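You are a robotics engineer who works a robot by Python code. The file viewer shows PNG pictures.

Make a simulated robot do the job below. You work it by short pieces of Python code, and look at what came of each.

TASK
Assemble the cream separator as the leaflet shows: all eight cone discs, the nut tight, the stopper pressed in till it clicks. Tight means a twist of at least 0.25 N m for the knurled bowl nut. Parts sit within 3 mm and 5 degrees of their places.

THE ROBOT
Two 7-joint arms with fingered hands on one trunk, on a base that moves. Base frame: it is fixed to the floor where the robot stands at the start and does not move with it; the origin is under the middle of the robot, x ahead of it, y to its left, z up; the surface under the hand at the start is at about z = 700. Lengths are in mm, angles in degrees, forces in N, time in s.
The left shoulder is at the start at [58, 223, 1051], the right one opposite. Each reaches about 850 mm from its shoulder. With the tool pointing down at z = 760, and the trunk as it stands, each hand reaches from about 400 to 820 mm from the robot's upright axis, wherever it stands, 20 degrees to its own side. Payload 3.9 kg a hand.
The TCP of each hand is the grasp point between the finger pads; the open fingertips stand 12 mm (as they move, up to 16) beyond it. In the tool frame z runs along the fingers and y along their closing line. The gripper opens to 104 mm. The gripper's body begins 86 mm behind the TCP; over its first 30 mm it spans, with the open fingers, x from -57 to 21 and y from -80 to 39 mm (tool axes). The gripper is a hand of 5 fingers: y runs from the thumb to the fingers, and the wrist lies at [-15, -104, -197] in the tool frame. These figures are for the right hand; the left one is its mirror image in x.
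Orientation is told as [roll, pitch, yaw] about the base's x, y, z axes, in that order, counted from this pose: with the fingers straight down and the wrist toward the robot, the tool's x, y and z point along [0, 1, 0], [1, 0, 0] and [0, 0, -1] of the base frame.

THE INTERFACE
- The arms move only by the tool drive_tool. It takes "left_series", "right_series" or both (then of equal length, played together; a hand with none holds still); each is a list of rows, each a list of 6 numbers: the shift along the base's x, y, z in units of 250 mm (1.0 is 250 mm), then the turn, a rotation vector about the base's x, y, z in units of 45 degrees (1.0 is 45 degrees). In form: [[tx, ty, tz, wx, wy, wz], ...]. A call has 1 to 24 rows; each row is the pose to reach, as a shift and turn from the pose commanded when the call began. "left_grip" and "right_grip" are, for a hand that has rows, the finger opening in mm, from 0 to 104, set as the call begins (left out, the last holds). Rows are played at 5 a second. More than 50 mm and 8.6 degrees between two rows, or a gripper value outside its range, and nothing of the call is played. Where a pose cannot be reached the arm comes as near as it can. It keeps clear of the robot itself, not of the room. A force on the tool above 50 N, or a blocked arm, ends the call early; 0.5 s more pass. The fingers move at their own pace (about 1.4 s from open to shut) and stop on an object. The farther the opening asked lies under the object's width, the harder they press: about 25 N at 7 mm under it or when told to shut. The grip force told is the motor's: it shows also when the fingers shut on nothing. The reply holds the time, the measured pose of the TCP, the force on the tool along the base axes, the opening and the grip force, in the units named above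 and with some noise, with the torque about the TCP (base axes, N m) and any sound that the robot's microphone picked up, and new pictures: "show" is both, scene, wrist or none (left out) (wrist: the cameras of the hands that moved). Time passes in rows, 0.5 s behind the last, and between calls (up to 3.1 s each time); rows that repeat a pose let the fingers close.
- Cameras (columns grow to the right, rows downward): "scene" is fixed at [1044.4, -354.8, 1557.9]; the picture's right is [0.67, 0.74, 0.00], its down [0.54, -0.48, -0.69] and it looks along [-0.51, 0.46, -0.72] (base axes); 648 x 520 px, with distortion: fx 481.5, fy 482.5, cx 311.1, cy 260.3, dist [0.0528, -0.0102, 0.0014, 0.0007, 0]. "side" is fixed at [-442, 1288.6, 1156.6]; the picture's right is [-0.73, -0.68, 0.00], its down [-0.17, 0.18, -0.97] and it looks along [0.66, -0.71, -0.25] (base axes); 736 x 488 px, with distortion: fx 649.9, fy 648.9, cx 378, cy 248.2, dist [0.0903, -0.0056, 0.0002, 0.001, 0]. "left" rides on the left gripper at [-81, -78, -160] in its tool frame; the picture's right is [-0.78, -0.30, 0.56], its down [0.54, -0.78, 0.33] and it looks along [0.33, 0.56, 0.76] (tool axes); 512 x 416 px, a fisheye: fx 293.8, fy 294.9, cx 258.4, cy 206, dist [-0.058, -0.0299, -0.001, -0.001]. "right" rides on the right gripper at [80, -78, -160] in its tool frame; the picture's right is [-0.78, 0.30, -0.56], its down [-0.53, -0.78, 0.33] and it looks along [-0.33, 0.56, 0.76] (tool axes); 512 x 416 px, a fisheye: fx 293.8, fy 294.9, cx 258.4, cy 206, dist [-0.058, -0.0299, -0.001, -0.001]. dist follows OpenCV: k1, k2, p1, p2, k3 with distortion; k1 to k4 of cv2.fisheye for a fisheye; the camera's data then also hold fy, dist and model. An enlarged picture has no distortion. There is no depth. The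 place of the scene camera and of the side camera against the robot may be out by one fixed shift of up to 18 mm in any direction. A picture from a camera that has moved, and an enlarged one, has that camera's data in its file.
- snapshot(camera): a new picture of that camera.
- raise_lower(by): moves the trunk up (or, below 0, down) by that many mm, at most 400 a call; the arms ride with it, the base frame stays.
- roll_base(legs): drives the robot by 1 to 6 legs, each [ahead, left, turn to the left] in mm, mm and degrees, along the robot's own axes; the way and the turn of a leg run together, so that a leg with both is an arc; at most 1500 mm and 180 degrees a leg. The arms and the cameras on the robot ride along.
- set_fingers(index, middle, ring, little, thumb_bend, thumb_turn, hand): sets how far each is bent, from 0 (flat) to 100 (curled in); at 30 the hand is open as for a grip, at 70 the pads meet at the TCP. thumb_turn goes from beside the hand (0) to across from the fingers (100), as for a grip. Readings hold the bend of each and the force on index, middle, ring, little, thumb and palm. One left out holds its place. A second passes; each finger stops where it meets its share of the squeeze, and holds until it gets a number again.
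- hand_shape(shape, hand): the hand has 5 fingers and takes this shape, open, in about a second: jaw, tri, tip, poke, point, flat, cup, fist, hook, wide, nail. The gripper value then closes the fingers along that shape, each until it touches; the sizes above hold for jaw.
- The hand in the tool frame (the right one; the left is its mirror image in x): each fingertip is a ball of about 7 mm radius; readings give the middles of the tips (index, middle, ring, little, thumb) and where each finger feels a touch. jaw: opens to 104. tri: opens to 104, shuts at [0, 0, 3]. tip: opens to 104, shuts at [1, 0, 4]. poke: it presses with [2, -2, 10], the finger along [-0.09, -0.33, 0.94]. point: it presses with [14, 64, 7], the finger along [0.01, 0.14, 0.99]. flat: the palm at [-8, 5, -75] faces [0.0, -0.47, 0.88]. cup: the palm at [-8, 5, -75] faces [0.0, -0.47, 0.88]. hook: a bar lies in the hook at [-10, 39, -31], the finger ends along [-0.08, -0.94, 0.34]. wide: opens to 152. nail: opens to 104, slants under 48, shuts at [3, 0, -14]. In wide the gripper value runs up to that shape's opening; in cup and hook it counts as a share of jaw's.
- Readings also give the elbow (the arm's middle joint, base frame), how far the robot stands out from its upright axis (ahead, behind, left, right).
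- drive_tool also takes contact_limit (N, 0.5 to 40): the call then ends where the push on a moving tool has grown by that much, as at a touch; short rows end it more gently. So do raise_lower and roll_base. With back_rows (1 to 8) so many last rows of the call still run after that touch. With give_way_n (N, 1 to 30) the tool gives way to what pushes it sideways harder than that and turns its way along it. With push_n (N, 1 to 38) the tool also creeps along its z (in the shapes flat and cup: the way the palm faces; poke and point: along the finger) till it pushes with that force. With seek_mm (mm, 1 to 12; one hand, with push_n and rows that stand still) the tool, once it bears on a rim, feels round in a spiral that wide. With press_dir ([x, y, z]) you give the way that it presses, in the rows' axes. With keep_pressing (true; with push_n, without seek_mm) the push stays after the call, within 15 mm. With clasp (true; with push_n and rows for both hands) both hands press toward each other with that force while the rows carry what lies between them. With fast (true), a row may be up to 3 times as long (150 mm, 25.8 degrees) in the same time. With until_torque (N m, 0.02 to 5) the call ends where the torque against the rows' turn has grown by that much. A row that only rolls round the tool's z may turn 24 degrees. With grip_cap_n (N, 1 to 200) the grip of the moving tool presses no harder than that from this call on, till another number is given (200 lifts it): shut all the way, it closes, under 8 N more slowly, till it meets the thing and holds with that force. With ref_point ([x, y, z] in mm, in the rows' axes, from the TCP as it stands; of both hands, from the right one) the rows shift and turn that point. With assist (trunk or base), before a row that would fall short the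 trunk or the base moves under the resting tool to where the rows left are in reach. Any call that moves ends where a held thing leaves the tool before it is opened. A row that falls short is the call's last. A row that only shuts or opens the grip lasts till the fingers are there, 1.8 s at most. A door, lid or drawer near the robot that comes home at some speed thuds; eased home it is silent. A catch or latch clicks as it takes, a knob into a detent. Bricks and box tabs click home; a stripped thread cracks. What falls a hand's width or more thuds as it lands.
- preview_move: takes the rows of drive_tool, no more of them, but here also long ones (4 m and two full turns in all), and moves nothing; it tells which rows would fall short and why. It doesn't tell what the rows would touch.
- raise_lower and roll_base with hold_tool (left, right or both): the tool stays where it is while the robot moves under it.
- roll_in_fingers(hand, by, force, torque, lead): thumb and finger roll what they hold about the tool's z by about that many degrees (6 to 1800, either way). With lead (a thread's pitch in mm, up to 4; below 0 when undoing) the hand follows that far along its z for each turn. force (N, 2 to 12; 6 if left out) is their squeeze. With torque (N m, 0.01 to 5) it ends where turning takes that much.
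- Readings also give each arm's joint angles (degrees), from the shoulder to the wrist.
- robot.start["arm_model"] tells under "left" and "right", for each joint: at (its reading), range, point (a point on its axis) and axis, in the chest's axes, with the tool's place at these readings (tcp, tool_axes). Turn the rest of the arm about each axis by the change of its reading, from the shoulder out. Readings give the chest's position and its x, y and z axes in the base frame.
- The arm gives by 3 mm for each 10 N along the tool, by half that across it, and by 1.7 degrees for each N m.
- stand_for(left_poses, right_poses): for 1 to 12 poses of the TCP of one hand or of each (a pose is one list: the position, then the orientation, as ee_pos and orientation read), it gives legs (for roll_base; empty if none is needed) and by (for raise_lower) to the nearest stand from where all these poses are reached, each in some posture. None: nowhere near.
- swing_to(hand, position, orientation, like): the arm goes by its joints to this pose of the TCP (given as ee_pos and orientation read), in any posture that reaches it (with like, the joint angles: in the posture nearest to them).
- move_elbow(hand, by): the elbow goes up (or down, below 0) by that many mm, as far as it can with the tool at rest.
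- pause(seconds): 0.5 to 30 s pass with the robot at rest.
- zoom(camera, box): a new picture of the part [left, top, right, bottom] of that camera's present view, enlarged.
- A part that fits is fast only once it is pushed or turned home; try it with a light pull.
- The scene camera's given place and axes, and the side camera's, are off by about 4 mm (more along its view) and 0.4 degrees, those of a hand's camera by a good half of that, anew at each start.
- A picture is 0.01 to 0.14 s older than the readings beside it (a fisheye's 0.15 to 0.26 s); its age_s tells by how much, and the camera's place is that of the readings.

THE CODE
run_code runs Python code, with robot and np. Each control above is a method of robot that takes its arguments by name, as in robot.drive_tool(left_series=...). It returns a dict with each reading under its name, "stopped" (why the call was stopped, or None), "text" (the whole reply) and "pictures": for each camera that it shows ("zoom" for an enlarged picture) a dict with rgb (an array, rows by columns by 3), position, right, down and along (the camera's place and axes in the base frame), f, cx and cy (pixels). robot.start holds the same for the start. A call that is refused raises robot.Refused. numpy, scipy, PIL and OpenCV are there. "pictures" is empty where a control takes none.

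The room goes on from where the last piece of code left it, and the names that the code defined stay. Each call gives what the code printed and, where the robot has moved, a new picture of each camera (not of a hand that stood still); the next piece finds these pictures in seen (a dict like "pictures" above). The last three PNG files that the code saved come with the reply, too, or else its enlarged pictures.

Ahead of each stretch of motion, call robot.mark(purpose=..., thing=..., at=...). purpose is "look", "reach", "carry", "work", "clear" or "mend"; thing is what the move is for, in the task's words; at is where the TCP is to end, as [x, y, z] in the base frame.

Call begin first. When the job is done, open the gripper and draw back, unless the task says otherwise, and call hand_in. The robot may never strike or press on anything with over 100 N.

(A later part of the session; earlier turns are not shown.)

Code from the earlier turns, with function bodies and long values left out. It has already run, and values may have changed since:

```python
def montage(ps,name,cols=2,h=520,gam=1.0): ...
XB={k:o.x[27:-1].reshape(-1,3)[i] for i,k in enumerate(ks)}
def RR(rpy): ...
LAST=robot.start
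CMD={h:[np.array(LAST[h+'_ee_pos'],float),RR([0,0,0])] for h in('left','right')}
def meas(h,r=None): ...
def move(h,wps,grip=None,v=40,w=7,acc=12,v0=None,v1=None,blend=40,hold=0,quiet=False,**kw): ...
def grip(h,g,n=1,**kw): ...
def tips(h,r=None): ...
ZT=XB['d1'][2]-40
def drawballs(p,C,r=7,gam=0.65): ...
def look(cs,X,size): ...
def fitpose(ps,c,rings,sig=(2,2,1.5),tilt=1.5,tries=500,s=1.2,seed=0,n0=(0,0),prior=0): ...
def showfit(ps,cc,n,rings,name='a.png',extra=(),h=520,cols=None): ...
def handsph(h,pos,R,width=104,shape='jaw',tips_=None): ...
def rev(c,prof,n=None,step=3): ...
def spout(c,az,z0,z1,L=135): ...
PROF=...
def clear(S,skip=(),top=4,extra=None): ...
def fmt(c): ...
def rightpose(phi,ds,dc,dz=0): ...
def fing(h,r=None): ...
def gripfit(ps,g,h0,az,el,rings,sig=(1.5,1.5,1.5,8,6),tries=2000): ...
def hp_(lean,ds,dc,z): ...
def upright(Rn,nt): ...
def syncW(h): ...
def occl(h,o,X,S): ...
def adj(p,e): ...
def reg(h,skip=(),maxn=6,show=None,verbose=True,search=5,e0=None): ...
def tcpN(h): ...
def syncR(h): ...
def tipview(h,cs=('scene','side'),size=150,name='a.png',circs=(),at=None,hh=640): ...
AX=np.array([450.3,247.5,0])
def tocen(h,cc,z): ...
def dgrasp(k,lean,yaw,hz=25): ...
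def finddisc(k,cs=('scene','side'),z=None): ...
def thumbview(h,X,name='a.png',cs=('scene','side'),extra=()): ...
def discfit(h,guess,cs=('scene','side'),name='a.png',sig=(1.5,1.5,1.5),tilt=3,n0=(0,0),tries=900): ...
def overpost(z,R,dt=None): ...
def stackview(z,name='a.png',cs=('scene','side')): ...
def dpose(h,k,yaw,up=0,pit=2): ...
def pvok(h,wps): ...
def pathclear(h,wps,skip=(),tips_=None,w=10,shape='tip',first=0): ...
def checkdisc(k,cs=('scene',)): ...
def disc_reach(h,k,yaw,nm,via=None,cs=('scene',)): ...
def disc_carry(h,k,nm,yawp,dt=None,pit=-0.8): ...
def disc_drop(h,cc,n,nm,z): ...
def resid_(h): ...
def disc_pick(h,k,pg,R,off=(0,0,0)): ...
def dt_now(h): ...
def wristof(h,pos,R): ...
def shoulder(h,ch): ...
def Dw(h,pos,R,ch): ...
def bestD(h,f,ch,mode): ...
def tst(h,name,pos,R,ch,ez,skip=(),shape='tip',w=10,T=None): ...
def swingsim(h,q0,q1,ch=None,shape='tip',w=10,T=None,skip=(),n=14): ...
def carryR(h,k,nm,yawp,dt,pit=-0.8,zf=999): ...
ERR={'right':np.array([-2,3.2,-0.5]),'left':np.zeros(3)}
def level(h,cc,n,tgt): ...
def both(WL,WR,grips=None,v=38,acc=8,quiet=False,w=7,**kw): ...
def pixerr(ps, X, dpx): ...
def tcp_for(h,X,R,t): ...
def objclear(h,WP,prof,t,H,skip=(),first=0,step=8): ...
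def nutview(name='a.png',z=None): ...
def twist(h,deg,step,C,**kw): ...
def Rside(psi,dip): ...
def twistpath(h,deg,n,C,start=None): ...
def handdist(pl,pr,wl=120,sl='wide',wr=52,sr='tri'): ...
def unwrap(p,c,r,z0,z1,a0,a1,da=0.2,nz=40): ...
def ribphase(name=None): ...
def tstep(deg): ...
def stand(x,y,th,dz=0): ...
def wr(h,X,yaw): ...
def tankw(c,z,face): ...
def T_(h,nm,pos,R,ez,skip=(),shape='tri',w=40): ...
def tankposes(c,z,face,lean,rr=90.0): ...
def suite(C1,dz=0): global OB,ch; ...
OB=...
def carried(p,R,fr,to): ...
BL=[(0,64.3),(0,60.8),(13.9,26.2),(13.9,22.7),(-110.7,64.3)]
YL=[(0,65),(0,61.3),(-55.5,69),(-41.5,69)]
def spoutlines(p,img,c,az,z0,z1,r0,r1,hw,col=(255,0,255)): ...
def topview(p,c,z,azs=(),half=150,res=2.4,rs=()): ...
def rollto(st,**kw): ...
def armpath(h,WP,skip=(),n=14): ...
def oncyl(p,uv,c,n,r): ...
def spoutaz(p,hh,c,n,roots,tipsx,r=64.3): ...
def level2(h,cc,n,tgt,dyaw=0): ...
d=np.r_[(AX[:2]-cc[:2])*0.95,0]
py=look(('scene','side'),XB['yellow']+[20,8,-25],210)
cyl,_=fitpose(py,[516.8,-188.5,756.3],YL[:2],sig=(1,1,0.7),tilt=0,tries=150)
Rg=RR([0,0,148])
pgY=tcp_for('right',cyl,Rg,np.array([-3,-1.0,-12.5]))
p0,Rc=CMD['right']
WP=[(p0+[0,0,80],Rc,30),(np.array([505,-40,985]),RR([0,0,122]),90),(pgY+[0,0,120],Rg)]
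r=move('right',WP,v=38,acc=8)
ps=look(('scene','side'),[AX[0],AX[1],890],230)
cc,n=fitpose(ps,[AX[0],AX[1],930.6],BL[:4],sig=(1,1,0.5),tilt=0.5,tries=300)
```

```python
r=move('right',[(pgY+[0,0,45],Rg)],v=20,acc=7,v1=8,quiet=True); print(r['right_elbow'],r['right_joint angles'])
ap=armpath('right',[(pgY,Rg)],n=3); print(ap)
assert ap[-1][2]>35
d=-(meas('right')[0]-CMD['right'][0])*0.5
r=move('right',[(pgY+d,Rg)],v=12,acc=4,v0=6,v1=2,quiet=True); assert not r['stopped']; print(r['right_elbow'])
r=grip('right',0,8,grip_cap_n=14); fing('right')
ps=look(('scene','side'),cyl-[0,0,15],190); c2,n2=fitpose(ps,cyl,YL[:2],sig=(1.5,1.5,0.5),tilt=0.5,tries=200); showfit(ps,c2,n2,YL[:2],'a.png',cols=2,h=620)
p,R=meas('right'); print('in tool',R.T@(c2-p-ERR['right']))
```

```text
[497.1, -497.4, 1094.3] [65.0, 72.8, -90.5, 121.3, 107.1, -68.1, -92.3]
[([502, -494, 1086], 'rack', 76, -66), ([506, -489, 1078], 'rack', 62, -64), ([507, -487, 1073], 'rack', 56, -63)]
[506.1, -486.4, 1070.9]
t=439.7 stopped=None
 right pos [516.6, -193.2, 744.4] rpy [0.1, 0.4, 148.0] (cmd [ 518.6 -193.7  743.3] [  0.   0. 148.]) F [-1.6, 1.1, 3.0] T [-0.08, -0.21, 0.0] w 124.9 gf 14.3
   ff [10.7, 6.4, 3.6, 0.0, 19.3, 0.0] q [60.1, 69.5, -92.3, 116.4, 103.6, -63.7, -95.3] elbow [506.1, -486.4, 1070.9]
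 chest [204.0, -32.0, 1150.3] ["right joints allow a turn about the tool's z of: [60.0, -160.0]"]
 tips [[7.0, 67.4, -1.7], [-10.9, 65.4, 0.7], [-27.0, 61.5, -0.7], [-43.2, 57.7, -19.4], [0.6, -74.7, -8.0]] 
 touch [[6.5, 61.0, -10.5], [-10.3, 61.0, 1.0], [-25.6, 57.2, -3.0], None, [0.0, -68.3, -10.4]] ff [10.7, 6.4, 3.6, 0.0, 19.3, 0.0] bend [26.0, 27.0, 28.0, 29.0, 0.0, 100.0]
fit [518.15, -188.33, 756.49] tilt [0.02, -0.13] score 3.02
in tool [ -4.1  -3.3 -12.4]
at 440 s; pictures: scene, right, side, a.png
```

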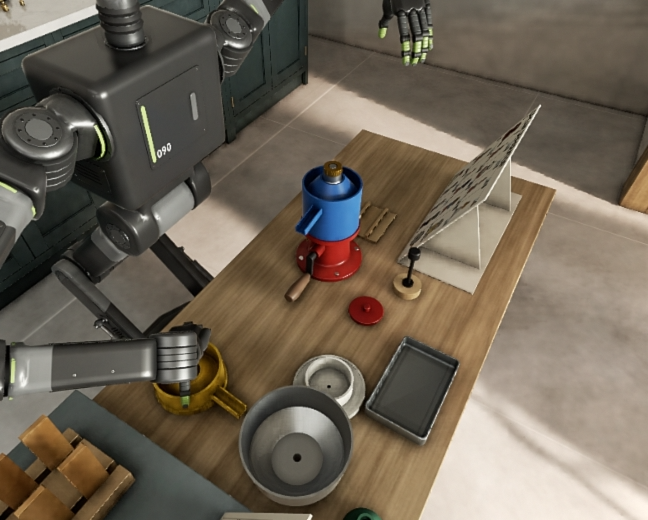

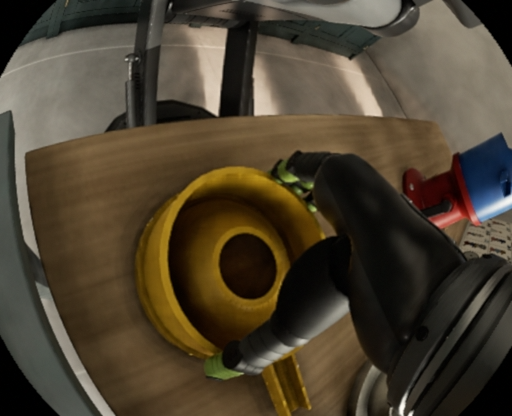

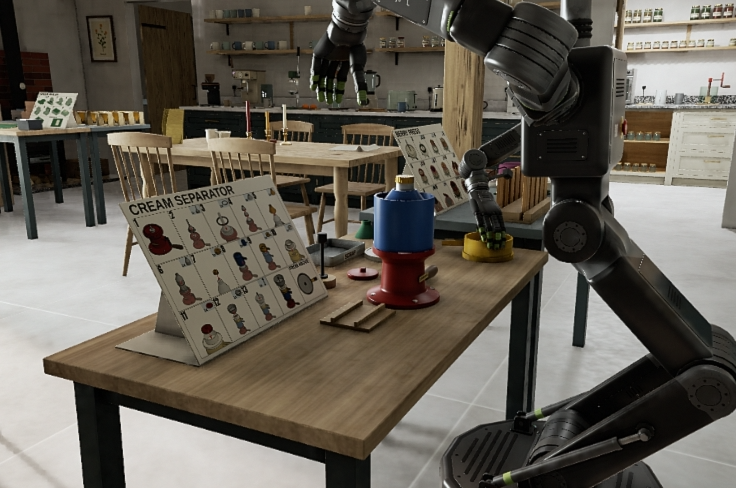

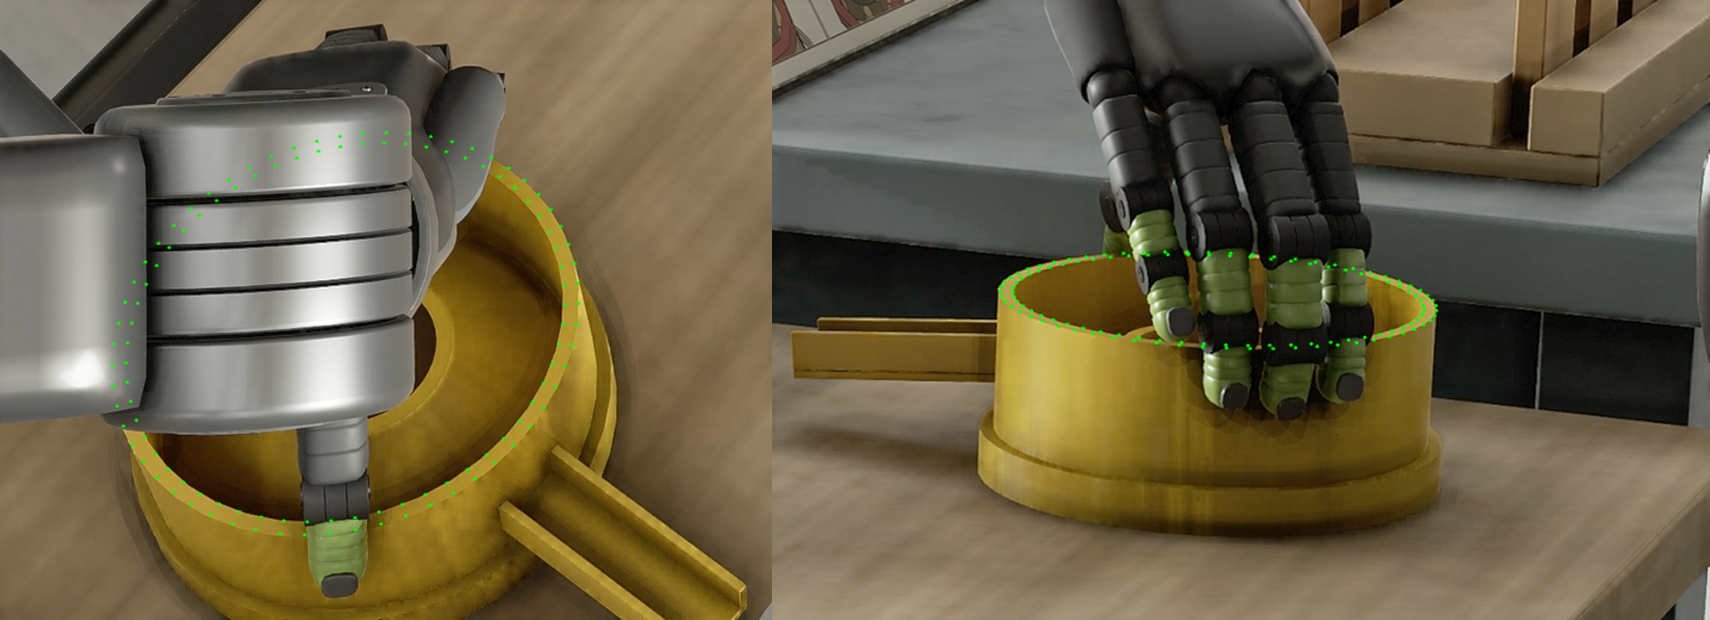

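```python
Rp=RR([0,0,148-87.2]); yt=np.array([-4.1,-3.3,-12.4])
robot.mark(purpose='carry',thing='yellow cover',at=[float(x) for x in tcp_for('right',[AX[0],AX[1],977],Rp,yt)])
p0,Rc=CMD['right']
r=move('right',[(p0+[0,0,18],Rc)],v=8,acc=4,v0=3,v1=3,hold=2); fing('right'); print(r.get('right_mean force'))
ps=look(('scene','side'),cyl-[0,0,10],200); c2,n2=fitpose(ps,c2+[0,0,16],YL,sig=(1.5,1.5,1.5),tilt=2,tries=400); showfit(ps,c2,n2,YL,'a.png',cols=2,h=620)
p,R=meas('right'); print('in tool',R.T@(c2-p-ERR['right']))
```

```text
t=441.1 stopped=stopped in row 5 (right hand): the held thing left the tool; the commanded pose is now the measured one
 right pos [519.5, -194.6, 760.0] rpy [0.2, -0.1, 147.8] (cmd [ 519.5 -194.6  760. ] [  0.2  -0.1 147.8]) F [-0.1, -0.6, -0.3] T [-0.04, 0.0, 0.0] w 73.0 gf 14.0
   ff [0.4, 0.0, 0.1, 0.1, 0.0, 0.0] q [61.0, 70.7, -91.1, 117.7, 104.8, -65.4, -94.8] elbow [503.8, -490.1, 1080.3]
 chest [204.4, -32.2, 1150.2] ["right joints allow a turn about the tool's z of: [60.0, -160.0]", 'stopped in row 5 (right hand): the held thing left the tool; the commanded pose is now the measured one']
 tips [[5.6, 33.9, 4.4], [-11.1, 38.3, 2.7], [-27.6, 52.2, 1.0], [-42.5, 44.6, -13.3], [-0.1, -40.7, 5.5]] 
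 touch [[3.8, 27.7, 4.9], None, None, None, None] ff [0.4, 0.0, 0.1, 0.1, 0.0, 0.0] bend [49.0, 47.0, 35.0, 43.0, 37.0, 99.0]
None
fit [520.71, -190.92, 767.13] tilt [1.98, 0.9] score 1.05
in tool [-2.9 -3.6 -7.5]
at 441 s; pictures: scene, right, side, a.png
```

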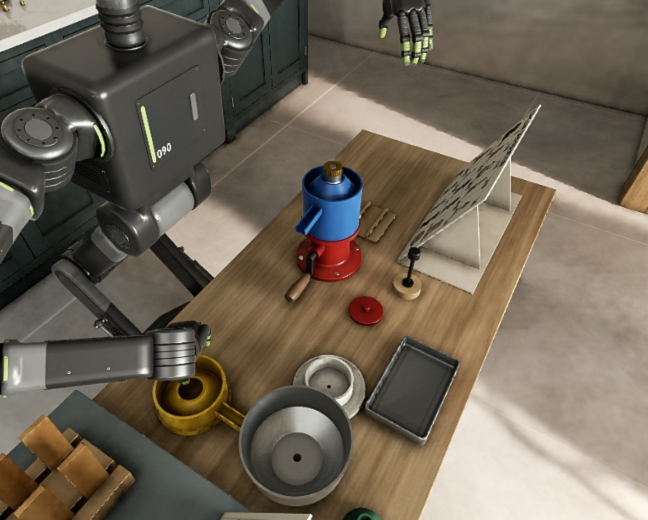

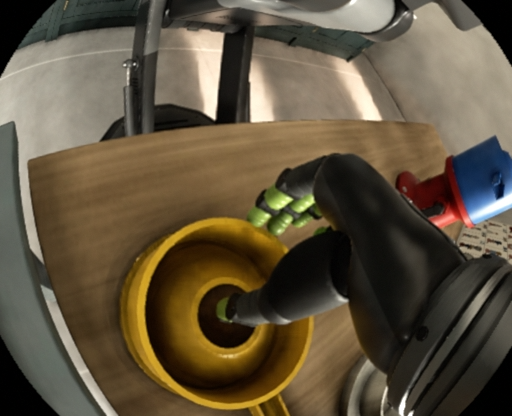

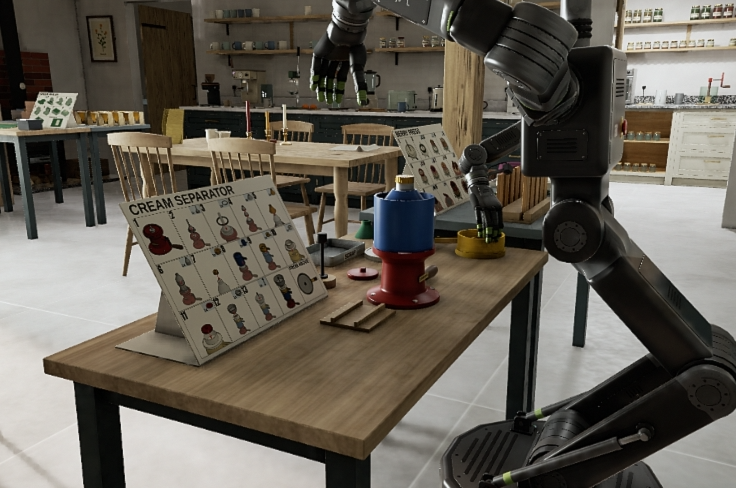

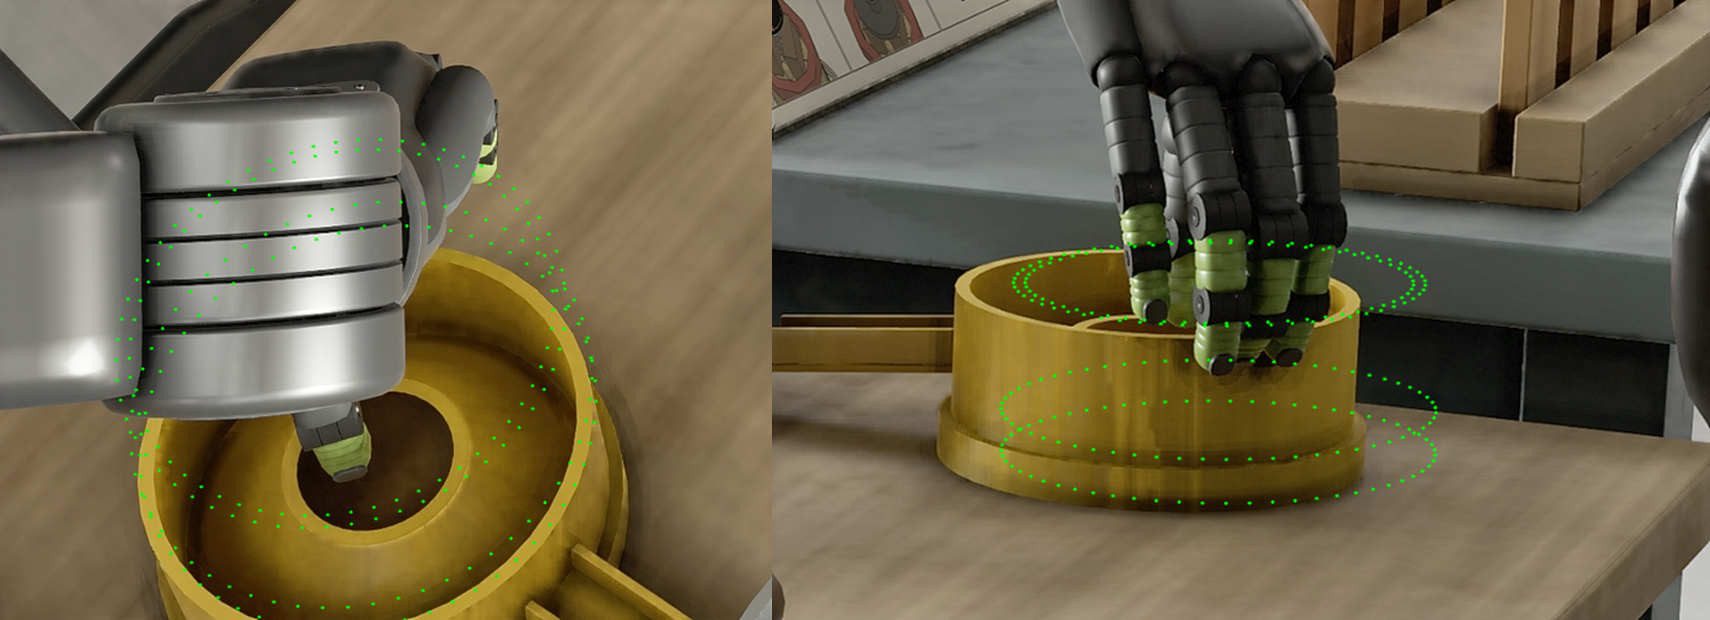

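```python
robot.mark(purpose='mend',thing='yellow cover',at=[float(x) for x in CMD['right'][0]+[0,0,14]])
p0,Rc=CMD['right']
r=move('right',[(p0+[0,0,14],Rg)],grip=150,v=8,acc=4,hold=2); fing('right')
ps=look(('scene','side'),cyl+[45,-15,-20],260); c2,n2=fitpose(ps,cyl+[36,-20,0],YL[:2],sig=(7,7,0),tilt=0,tries=900); showfit(ps,c2,n2,YL,'a.png',cols=2,h=620)
pt=look(('scene',),XB['tank']-[0,0,30],260); ctk,_=fitpose(pt,XB['tank'],[(0,92.2),(0,89)],sig=(1.5,1.5,0),tilt=0,tries=200); print('tank moved',ctk-XB['tank'])
```

```text
t=442.9 stopped=None
 right pos [517.8, -195.2, 773.9] rpy [0.2, -0.1, 147.8] (cmd [ 519.5 -194.6  774. ] [  0.   0. 148.]) F [0.5, 0.0, 0.3] T [-0.01, -0.01, 0.01] w 148.5 gf 0.0
   ff [0.0, 0.0, 0.1, 0.0, 0.0, 0.0] q [62.0, 71.8, -90.1, 119.5, 105.6, -66.7, -93.7] elbow [497.6, -492.9, 1083.8]
 chest [204.4, -32.3, 1150.2] ["right joints allow a turn about the tool's z of: [60.0, -170.0]"]
 tips [[6.4, 81.8, -12.9], [-10.6, 82.5, -11.9], [-27.5, 82.0, -16.6], [-45.4, 76.7, -36.1], [1.7, -82.8, -14.2]] 
 touch None ff [0.0, 0.0, 0.1, 0.0, 0.0, 0.0] bend [15.0, 17.0, 14.0, 1.0, 0.0, 100.0]
fit [568.47, -211.38, 756.35] tilt [0.0, 0.0] score 4.18
fit [772.39, -133.21, 794.63] tilt [0.0, 0.0] score 3.95
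tank moved [-0.8  1.   0. ]
at 443 s; pictures: scene, right, side, a.png
```

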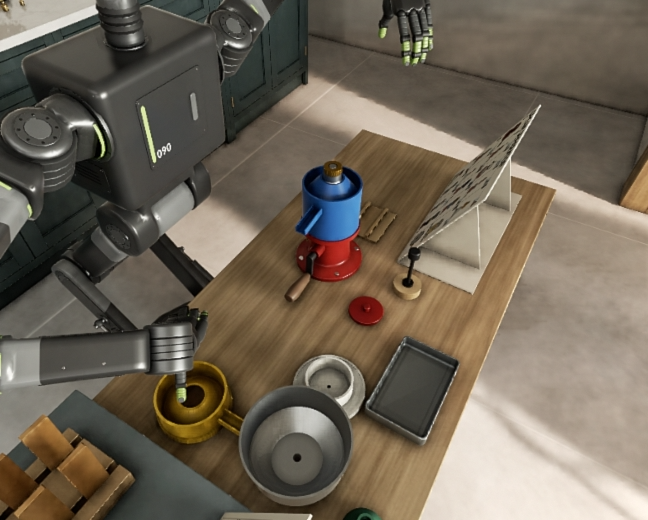

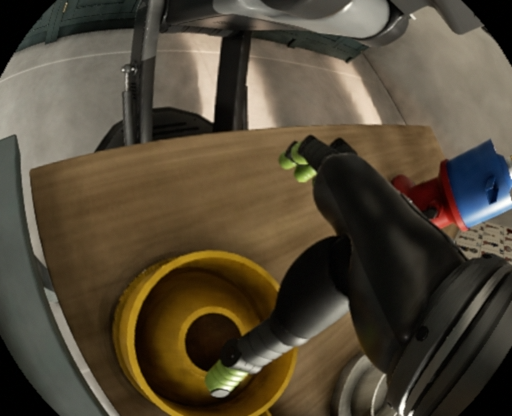

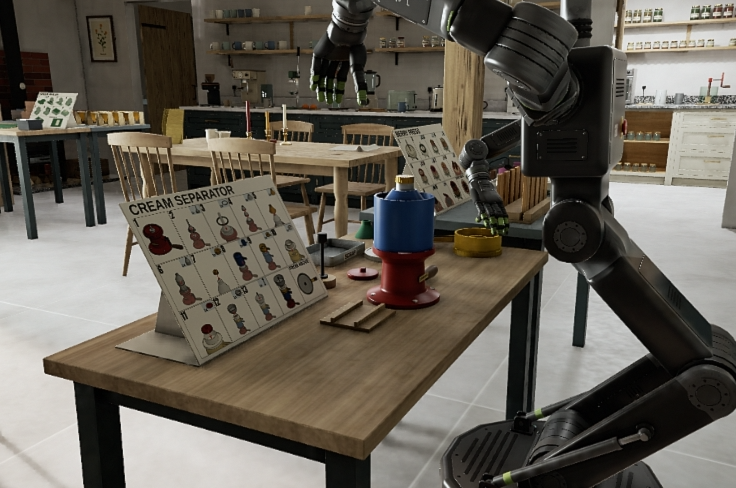

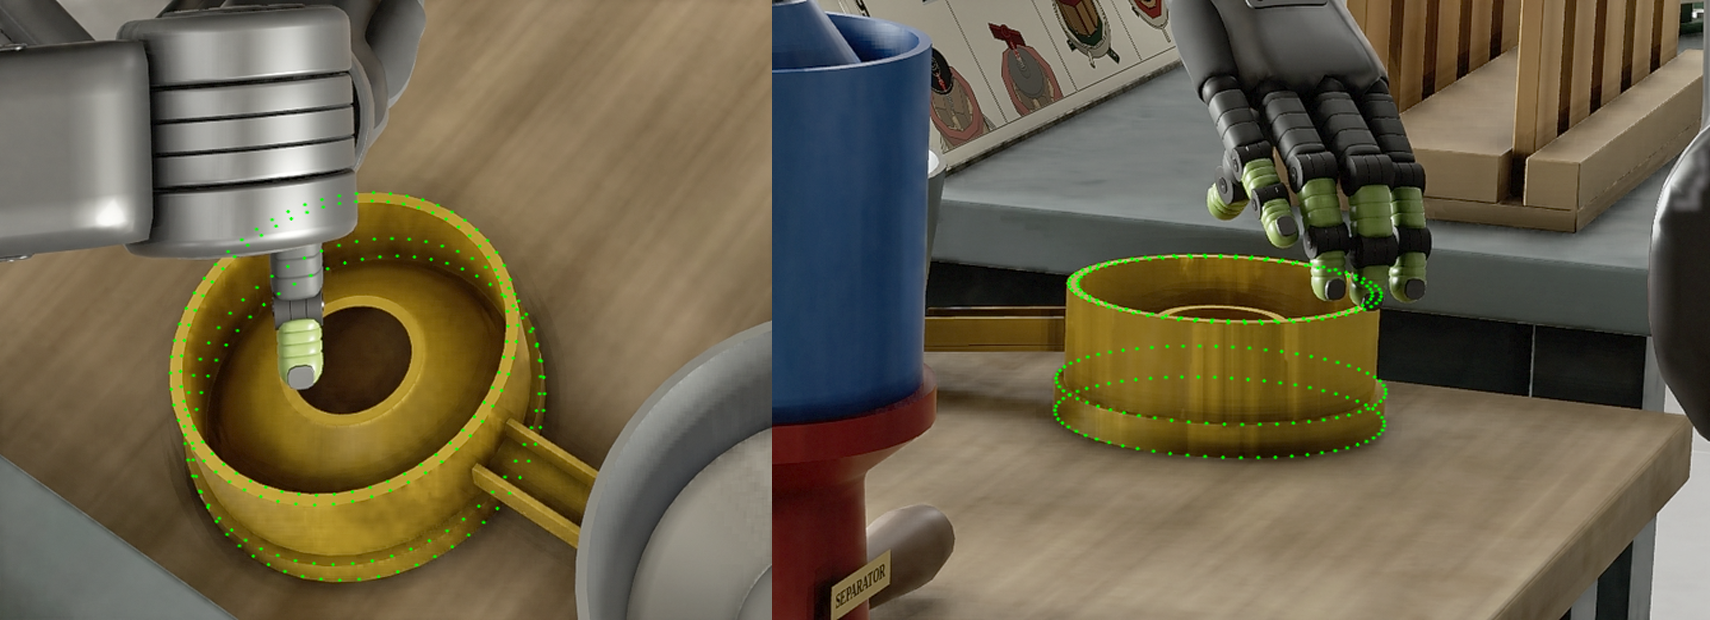

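```python
cyl=c2; XB['yellow']=cyl; XB['tank']=ctk
spoutaz(ps[0],620,cyl,np.array([0,0,1.]),[(474,467),(507,423)],[(577,527),(597,474)],r=65)
OB['yellow']=rev([cyl[0],cyl[1],ZT],PROF['yellow']); OB['yspout']=spout(cyl,19,712,734,132)
Rg=RR([0,0,152]); pgY=tcp_for('right',cyl,Rg,np.array([-3,3.0,-14.0]))
WP=[(pgY+[0,0,26],Rg)]
print(pathclear('right',WP,[],None,w=150,shape='wide'),pvok('right',WP+[(pgY,Rg)]),armpath('right',WP+[(pgY,Rg)],n=5))
```

```text
root az 19.3 h -22.8 width 20.8 dh 1.1
  tip dz -6 az 20.1 r 106.4
  tip dz -8 az 20.5 r 105.7
  tip dz -10 az 20.8 r 105.1
(19.7, 'yellow', 4) True [([503, -493, 1083], 'rack', 71, -68), ([506, -490, 1083], 'rack', 67, -70), ([512, -485, 1081], 'rack', 60, -74), ([515, -481, 1074], 'rack', 48, -73), ([516, -479, 1071], 'rack', 43, -72)]
at 443 s; pictures: scene, side
```

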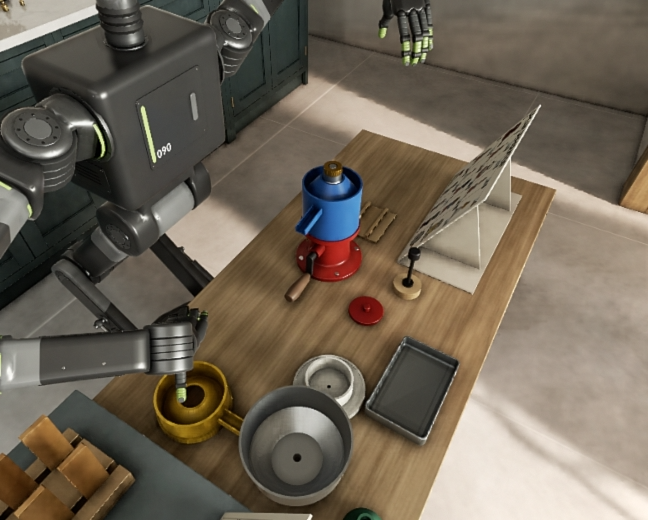

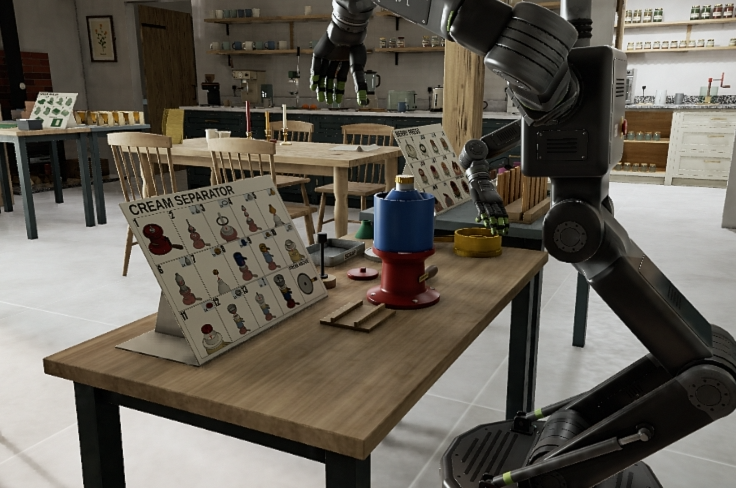

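```python
ps=look(['scene','side','right'],XB['yellow']+[0,0,-20],130)
cc,n=fitpose(ps,XB['yellow'],YL,sig=(2,2,0),tilt=0)
showfit(ps,cc,n,YL)
print(YL, BL)
print(LAST['text'])
```

```text
fit [568.45, -211.04, 756.35] tilt [0.0, 0.0] score 1.97
[(0, 65), (0, 61.3), (-55.5, 69), (-41.5, 69)] [(0, 64.3), (0, 60.8), (13.9, 26.2), (13.9, 22.7), (-110.7, 64.3)]
time: 442.9
left_ee_pos: [397.3, 469.6, 1130.7]
left_orientation: [-0.1, 0.1, -24.7]
left_force: [-0.8, 0.4, -0.1]
left_mean force: [0.21, -0.11, -0.35]
left_wrist_torque: [0.01, 0.02, 0.0]
left_grip_width: 124.2
left_finger_force: 0.1
left_shape: wide
left_bend: [25.0, 25.0, 23.0, 18.0, 0.0, 100.0]
left_finger forces: [0.0, 0.0, 0.1, 0.0, 0.1, 0.0]
left_fingertips: [[-5.5, 69.3, -2.7], [10.7, 69.3, -2.0], [28.2, 69.5, -5.9], [43.7, 64.9, -25.0], [0.0, -69.2, -4.4]]
left_joint angles: [55.9, 104.7, -26.3, 108.0, 125.8, -79.9, -28.0]
left_elbow: [33.5, 479.3, 1207.0]
right_ee_pos: [517.8, -195.2, 773.9]
right_orientation: [0.2, -0.1, 147.8]
right_force: [0.5, 0.0, 0.3]
right_mean force: [0.01, -0.1, 0.3]
right_wrist_torque: [-0.01, -0.01, 0.01]
right_grip_width: 148.5
right_finger_force: 0.0
right_shape: wide
right_bend: [15.0, 17.0, 14.0, 1.0, 0.0, 100.0]
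right_finger forces: [0.0, 0.0, 0.1, 0.0, 0.0, 0.0]
right_fingertips: [[6.4, 81.8, -12.9], [-10.6, 82.5, -11.9], [-27.5, 82.0, -16.6], [-45.4, 76.7, -36.1], [1.7, -82.8, -14.2]]
right_joint angles: [62.0, 71.8, -90.1, 119.5, 105.6, -66.7, -93.7]
right_elbow: [497.6, -492.9, 1083.8]
right joints allow a turn about the tool's z of: [60.0, -170.0]
trunk travel left (down, up): [-265.0, 127.0]
robot x, y, heading: [216.2, -28.4, 17.6]
stands out: [408.0, 387.0, 608.0, 595.0]
chest position: [204.4, -32.3, 1150.2]
chest axes: [[0.9524, 0.2993, -0.0584], [-0.2999, 0.954, -0.0005], [0.0555, 0.018, 0.9983]]
at 443 s; pictures: a.png
```

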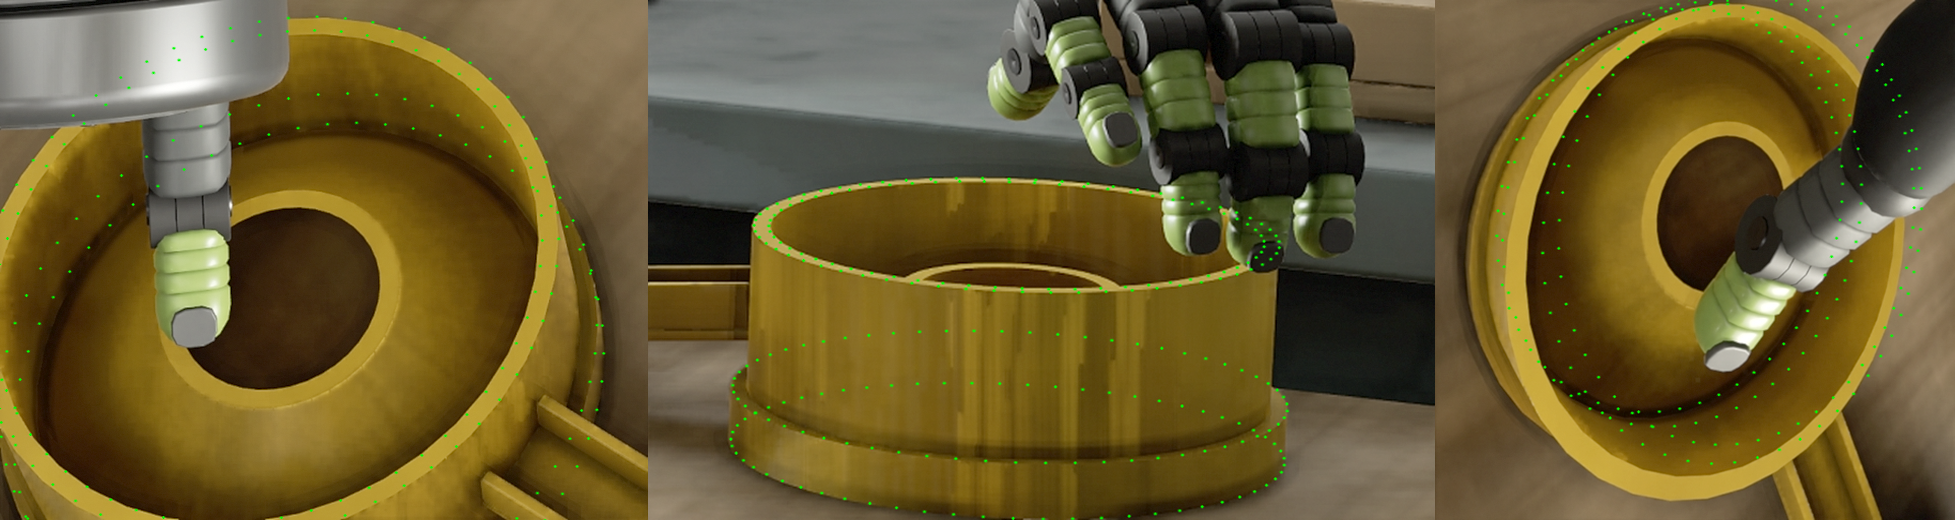

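```python
T=tips('right')+ERR['right']; print(T)
ps2=look(['scene','side'],T[[0,1,2,4]].mean(0),130)
```

```text
[[ 441.8 -153.9  786.7]
 [ 450.3 -139.1  785.6]
 [ 459.7 -125.1  790.2]
 [ 473.8 -112.7  809.7]
 [ 583.6 -237.6  787.7]]
at 443 s; pictures: 928_zoom.png, 929_zoom.png
```

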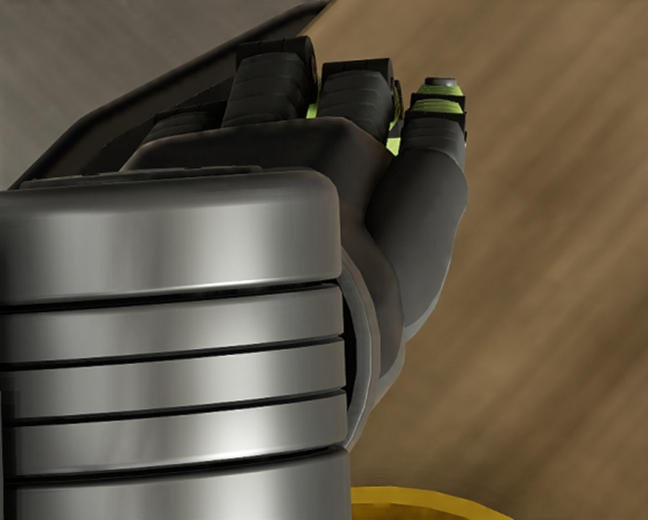

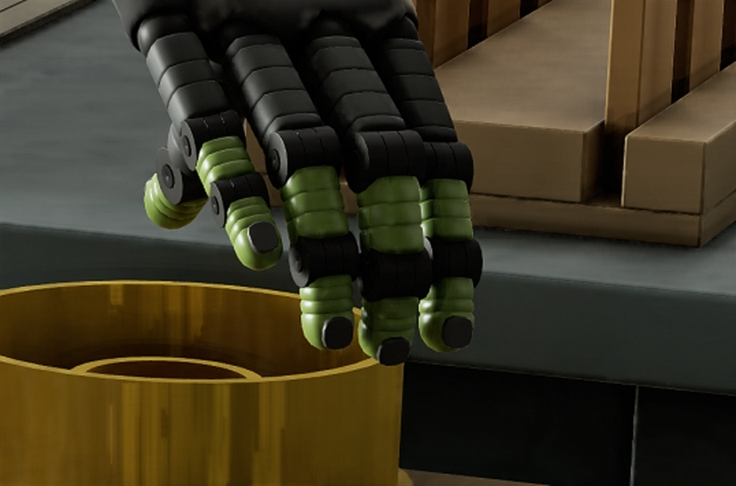

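```python
T=tips('right')+ERR['right']
pa=look(['scene'],T[4],70)[0]; pb=look(['side'],T[[0,1,2,3,4]].mean(0),110)[0]
montage([drawballs(pa,T),drawballs(pb,T)],'a.png',cols=2,h=600)
ph=look(['right'],XB['yellow']+[0,0,-20],150)
c2,n2=fitpose(ph,XB['yellow'],YL,sig=(5,5,2),tilt=0)
showfit(ph,c2,n2,YL,'b.png',cols=1)
print(c2-cc)
```

```text
fit [573.37, -218.22, 752.72] tilt [0.0, 0.0] score 2.60
[ 4.9 -7.2 -3.6]
at 443 s; pictures: a.png, b.png
```

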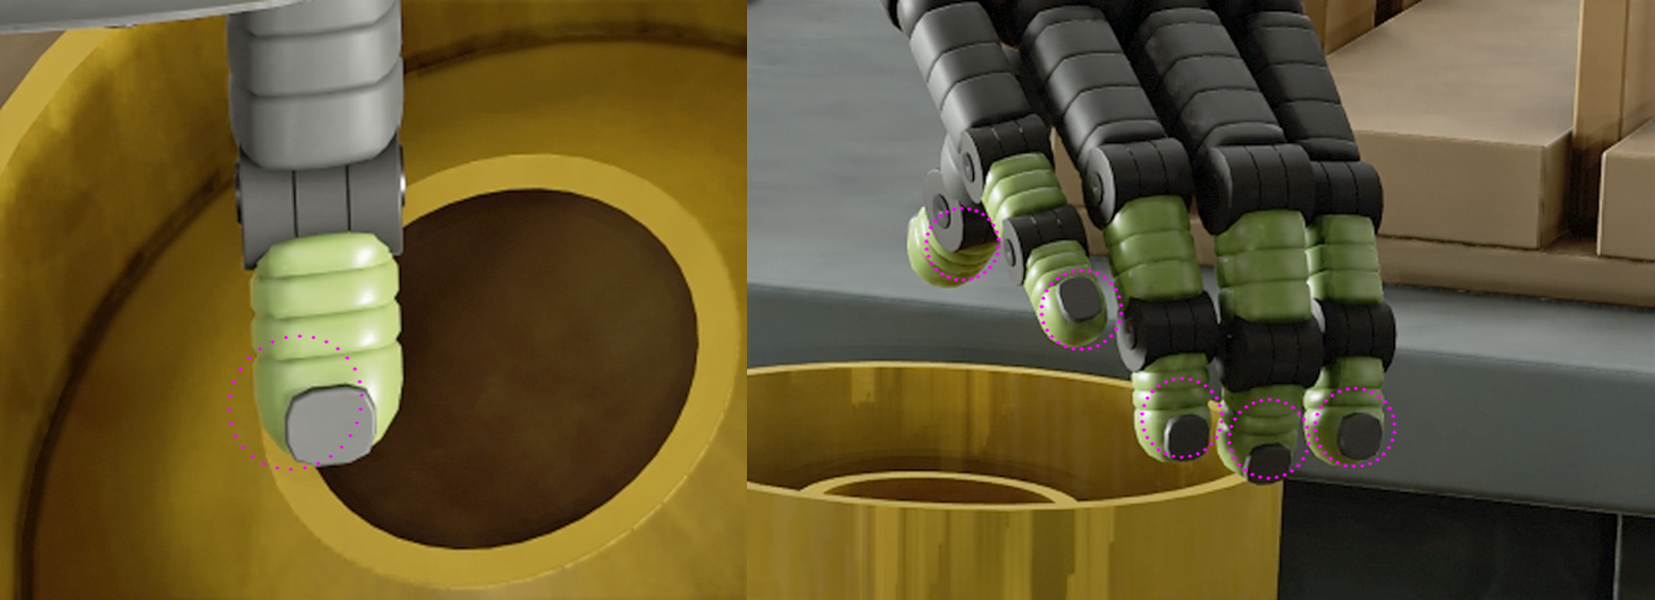

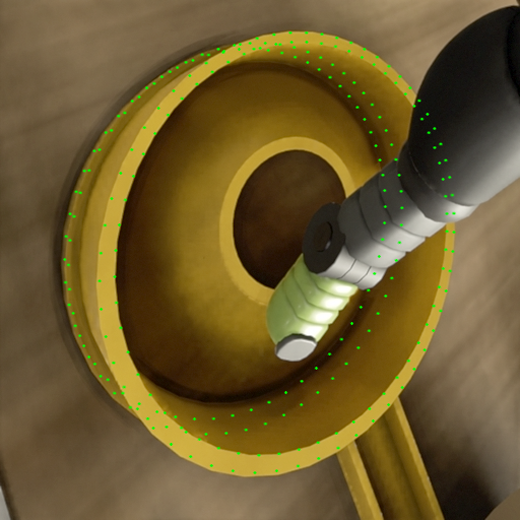

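```python
ERR['right']=np.array([-2.8,3.7,-0.3])
cyl=np.array([568.45,-211.2,756.35]); XB['yellow']=cyl
pgY=tcp_for('right',cyl,Rg,[-3,3.0,-15.0]); print(pgY)
robot.mark(purpose='mend',thing='yellow cover',at=pgY.tolist())
r=move('right',[(pgY+[0,0,27],Rg,14),(pgY,Rg)],v=22,acc=8,grip_cap_n=14)
fing('right')
ps=look(['scene','side'],cyl+[0,0,0],180)
T=np.array(LAST['right_fingertips'])@CMD['right'][1].T+CMD['right'][0]+ERR['right']
montage([drawballs(p,T) for p in ps],'a.png',cols=2,h=650)
```

```text
[ 572.5 -219.   741.6]
t=444.5 stopped=None
 right pos [572.3, -218.3, 741.8] rpy [0.2, 0.4, 152.0] (cmd [ 572.5 -219.   741.6] [  0.   0. 152.]) F [-0.4, -0.2, 0.3] T [0.04, -0.01, -0.03] w 148.9 gf 0.0
   ff [0.0, 0.0, 0.1, 0.1, 0.0, 0.0] q [60.8, 67.4, -88.9, 104.7, 108.0, -72.4, -107.3] elbow [516.0, -481.7, 1072.3]
 chest [204.7, -32.3, 1150.3] ["right joints allow a turn about the tool's z of: [70.0, -140.0]"]
 tips [[6.4, 81.8, -12.9], [-10.6, 82.5, -11.9], [-27.5, 82.0, -16.6], [-44.9, 77.1, -37.3], [0.0, -83.2, -14.0]] 
 touch None ff [0.0, 0.0, 0.1, 0.1, 0.0, 0.0] bend [15.0, 17.0, 14.0, 0.0, 0.0, 100.0]
at 445 s; pictures: scene, right, side, a.png
```

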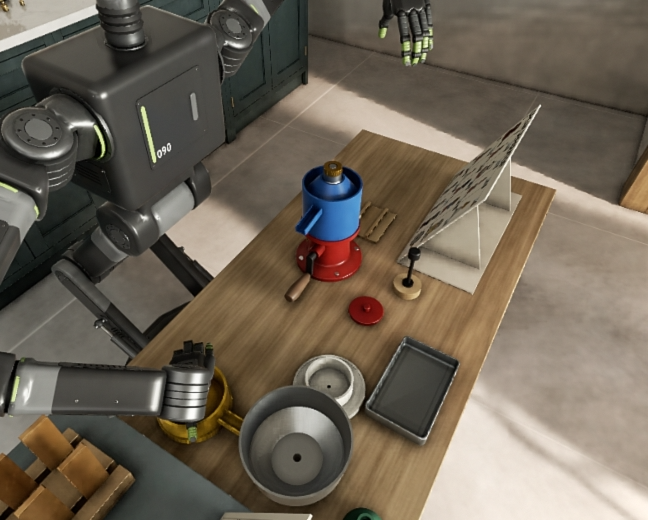

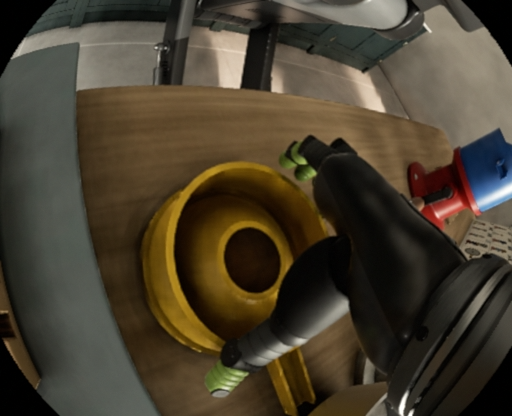

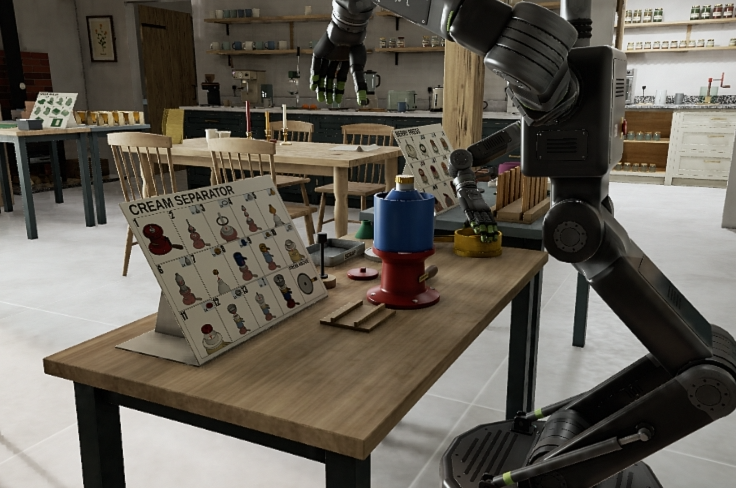

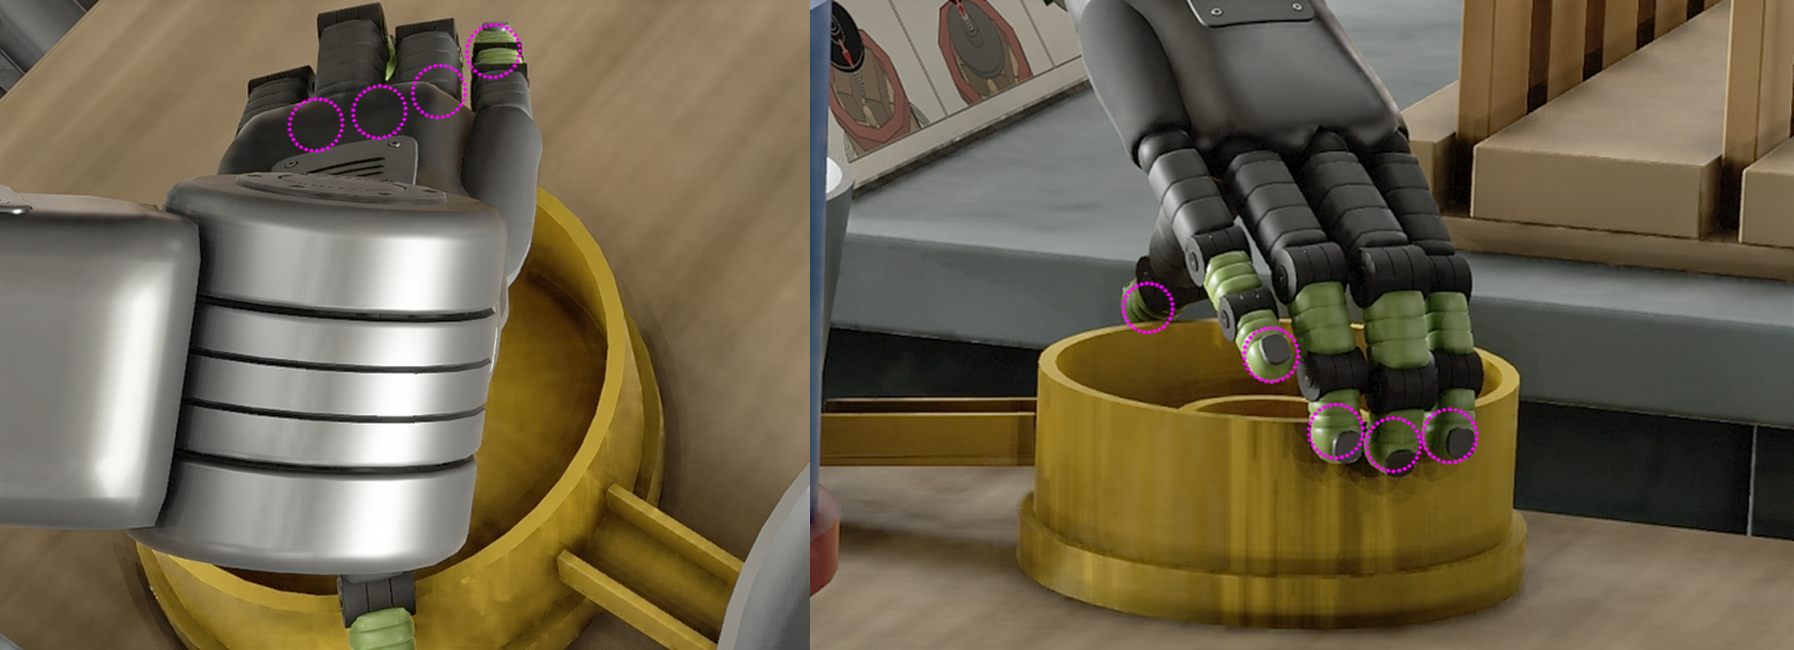

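```python
r=grip('right',115,n=4,grip_cap_n=14)
fing('right')
ps=look(['scene','side','right'],cyl+[0,0,-5],180)
c1,n1=fitpose(ps[:2],cyl,YL,sig=(2,2,1),tilt=1)
showfit(ps,c1,n1,YL)
```

```text
t=446.3 stopped=None
 right pos [571.7, -219.2, 741.6] rpy [0.0, 0.2, 152.2] (cmd [ 572.5 -219.   741.6] [  0.   0. 152.]) F [1.1, -0.8, 4.0] T [0.02, 0.11, 0.09] w 124.2 gf 13.1
   ff [9.9, 2.8, 2.5, 0.1, 15.6, 0.1] q [60.9, 67.5, -88.8, 104.7, 108.2, -72.7, -107.5] elbow [512.1, -479.0, 1073.0]
 chest [204.5, -32.2, 1150.3] ["right joints allow a turn about the tool's z of: [70.0, -140.0]"]
 tips [[6.1, 71.9, -4.6], [-10.4, 69.2, -3.4], [-28.6, 66.9, -3.9], [-42.8, 60.8, -21.7], [1.0, -71.4, -3.9]] 
 touch [[6.8, 65.0, -13.6], [-9.3, 64.5, -3.2], [-25.8, 62.2, -7.4], None, [0.3, -64.1, -13.6]] ff [9.9, 2.8, 2.5, 0.1, 15.6, 0.1] bend [22.0, 24.0, 25.0, 25.0, 0.0, 100.0]
fit [569.24, -211.11, 756.42] tilt [-0.08, 0.04] score 2.20
at 446 s; pictures: scene, right, side, a.png
```

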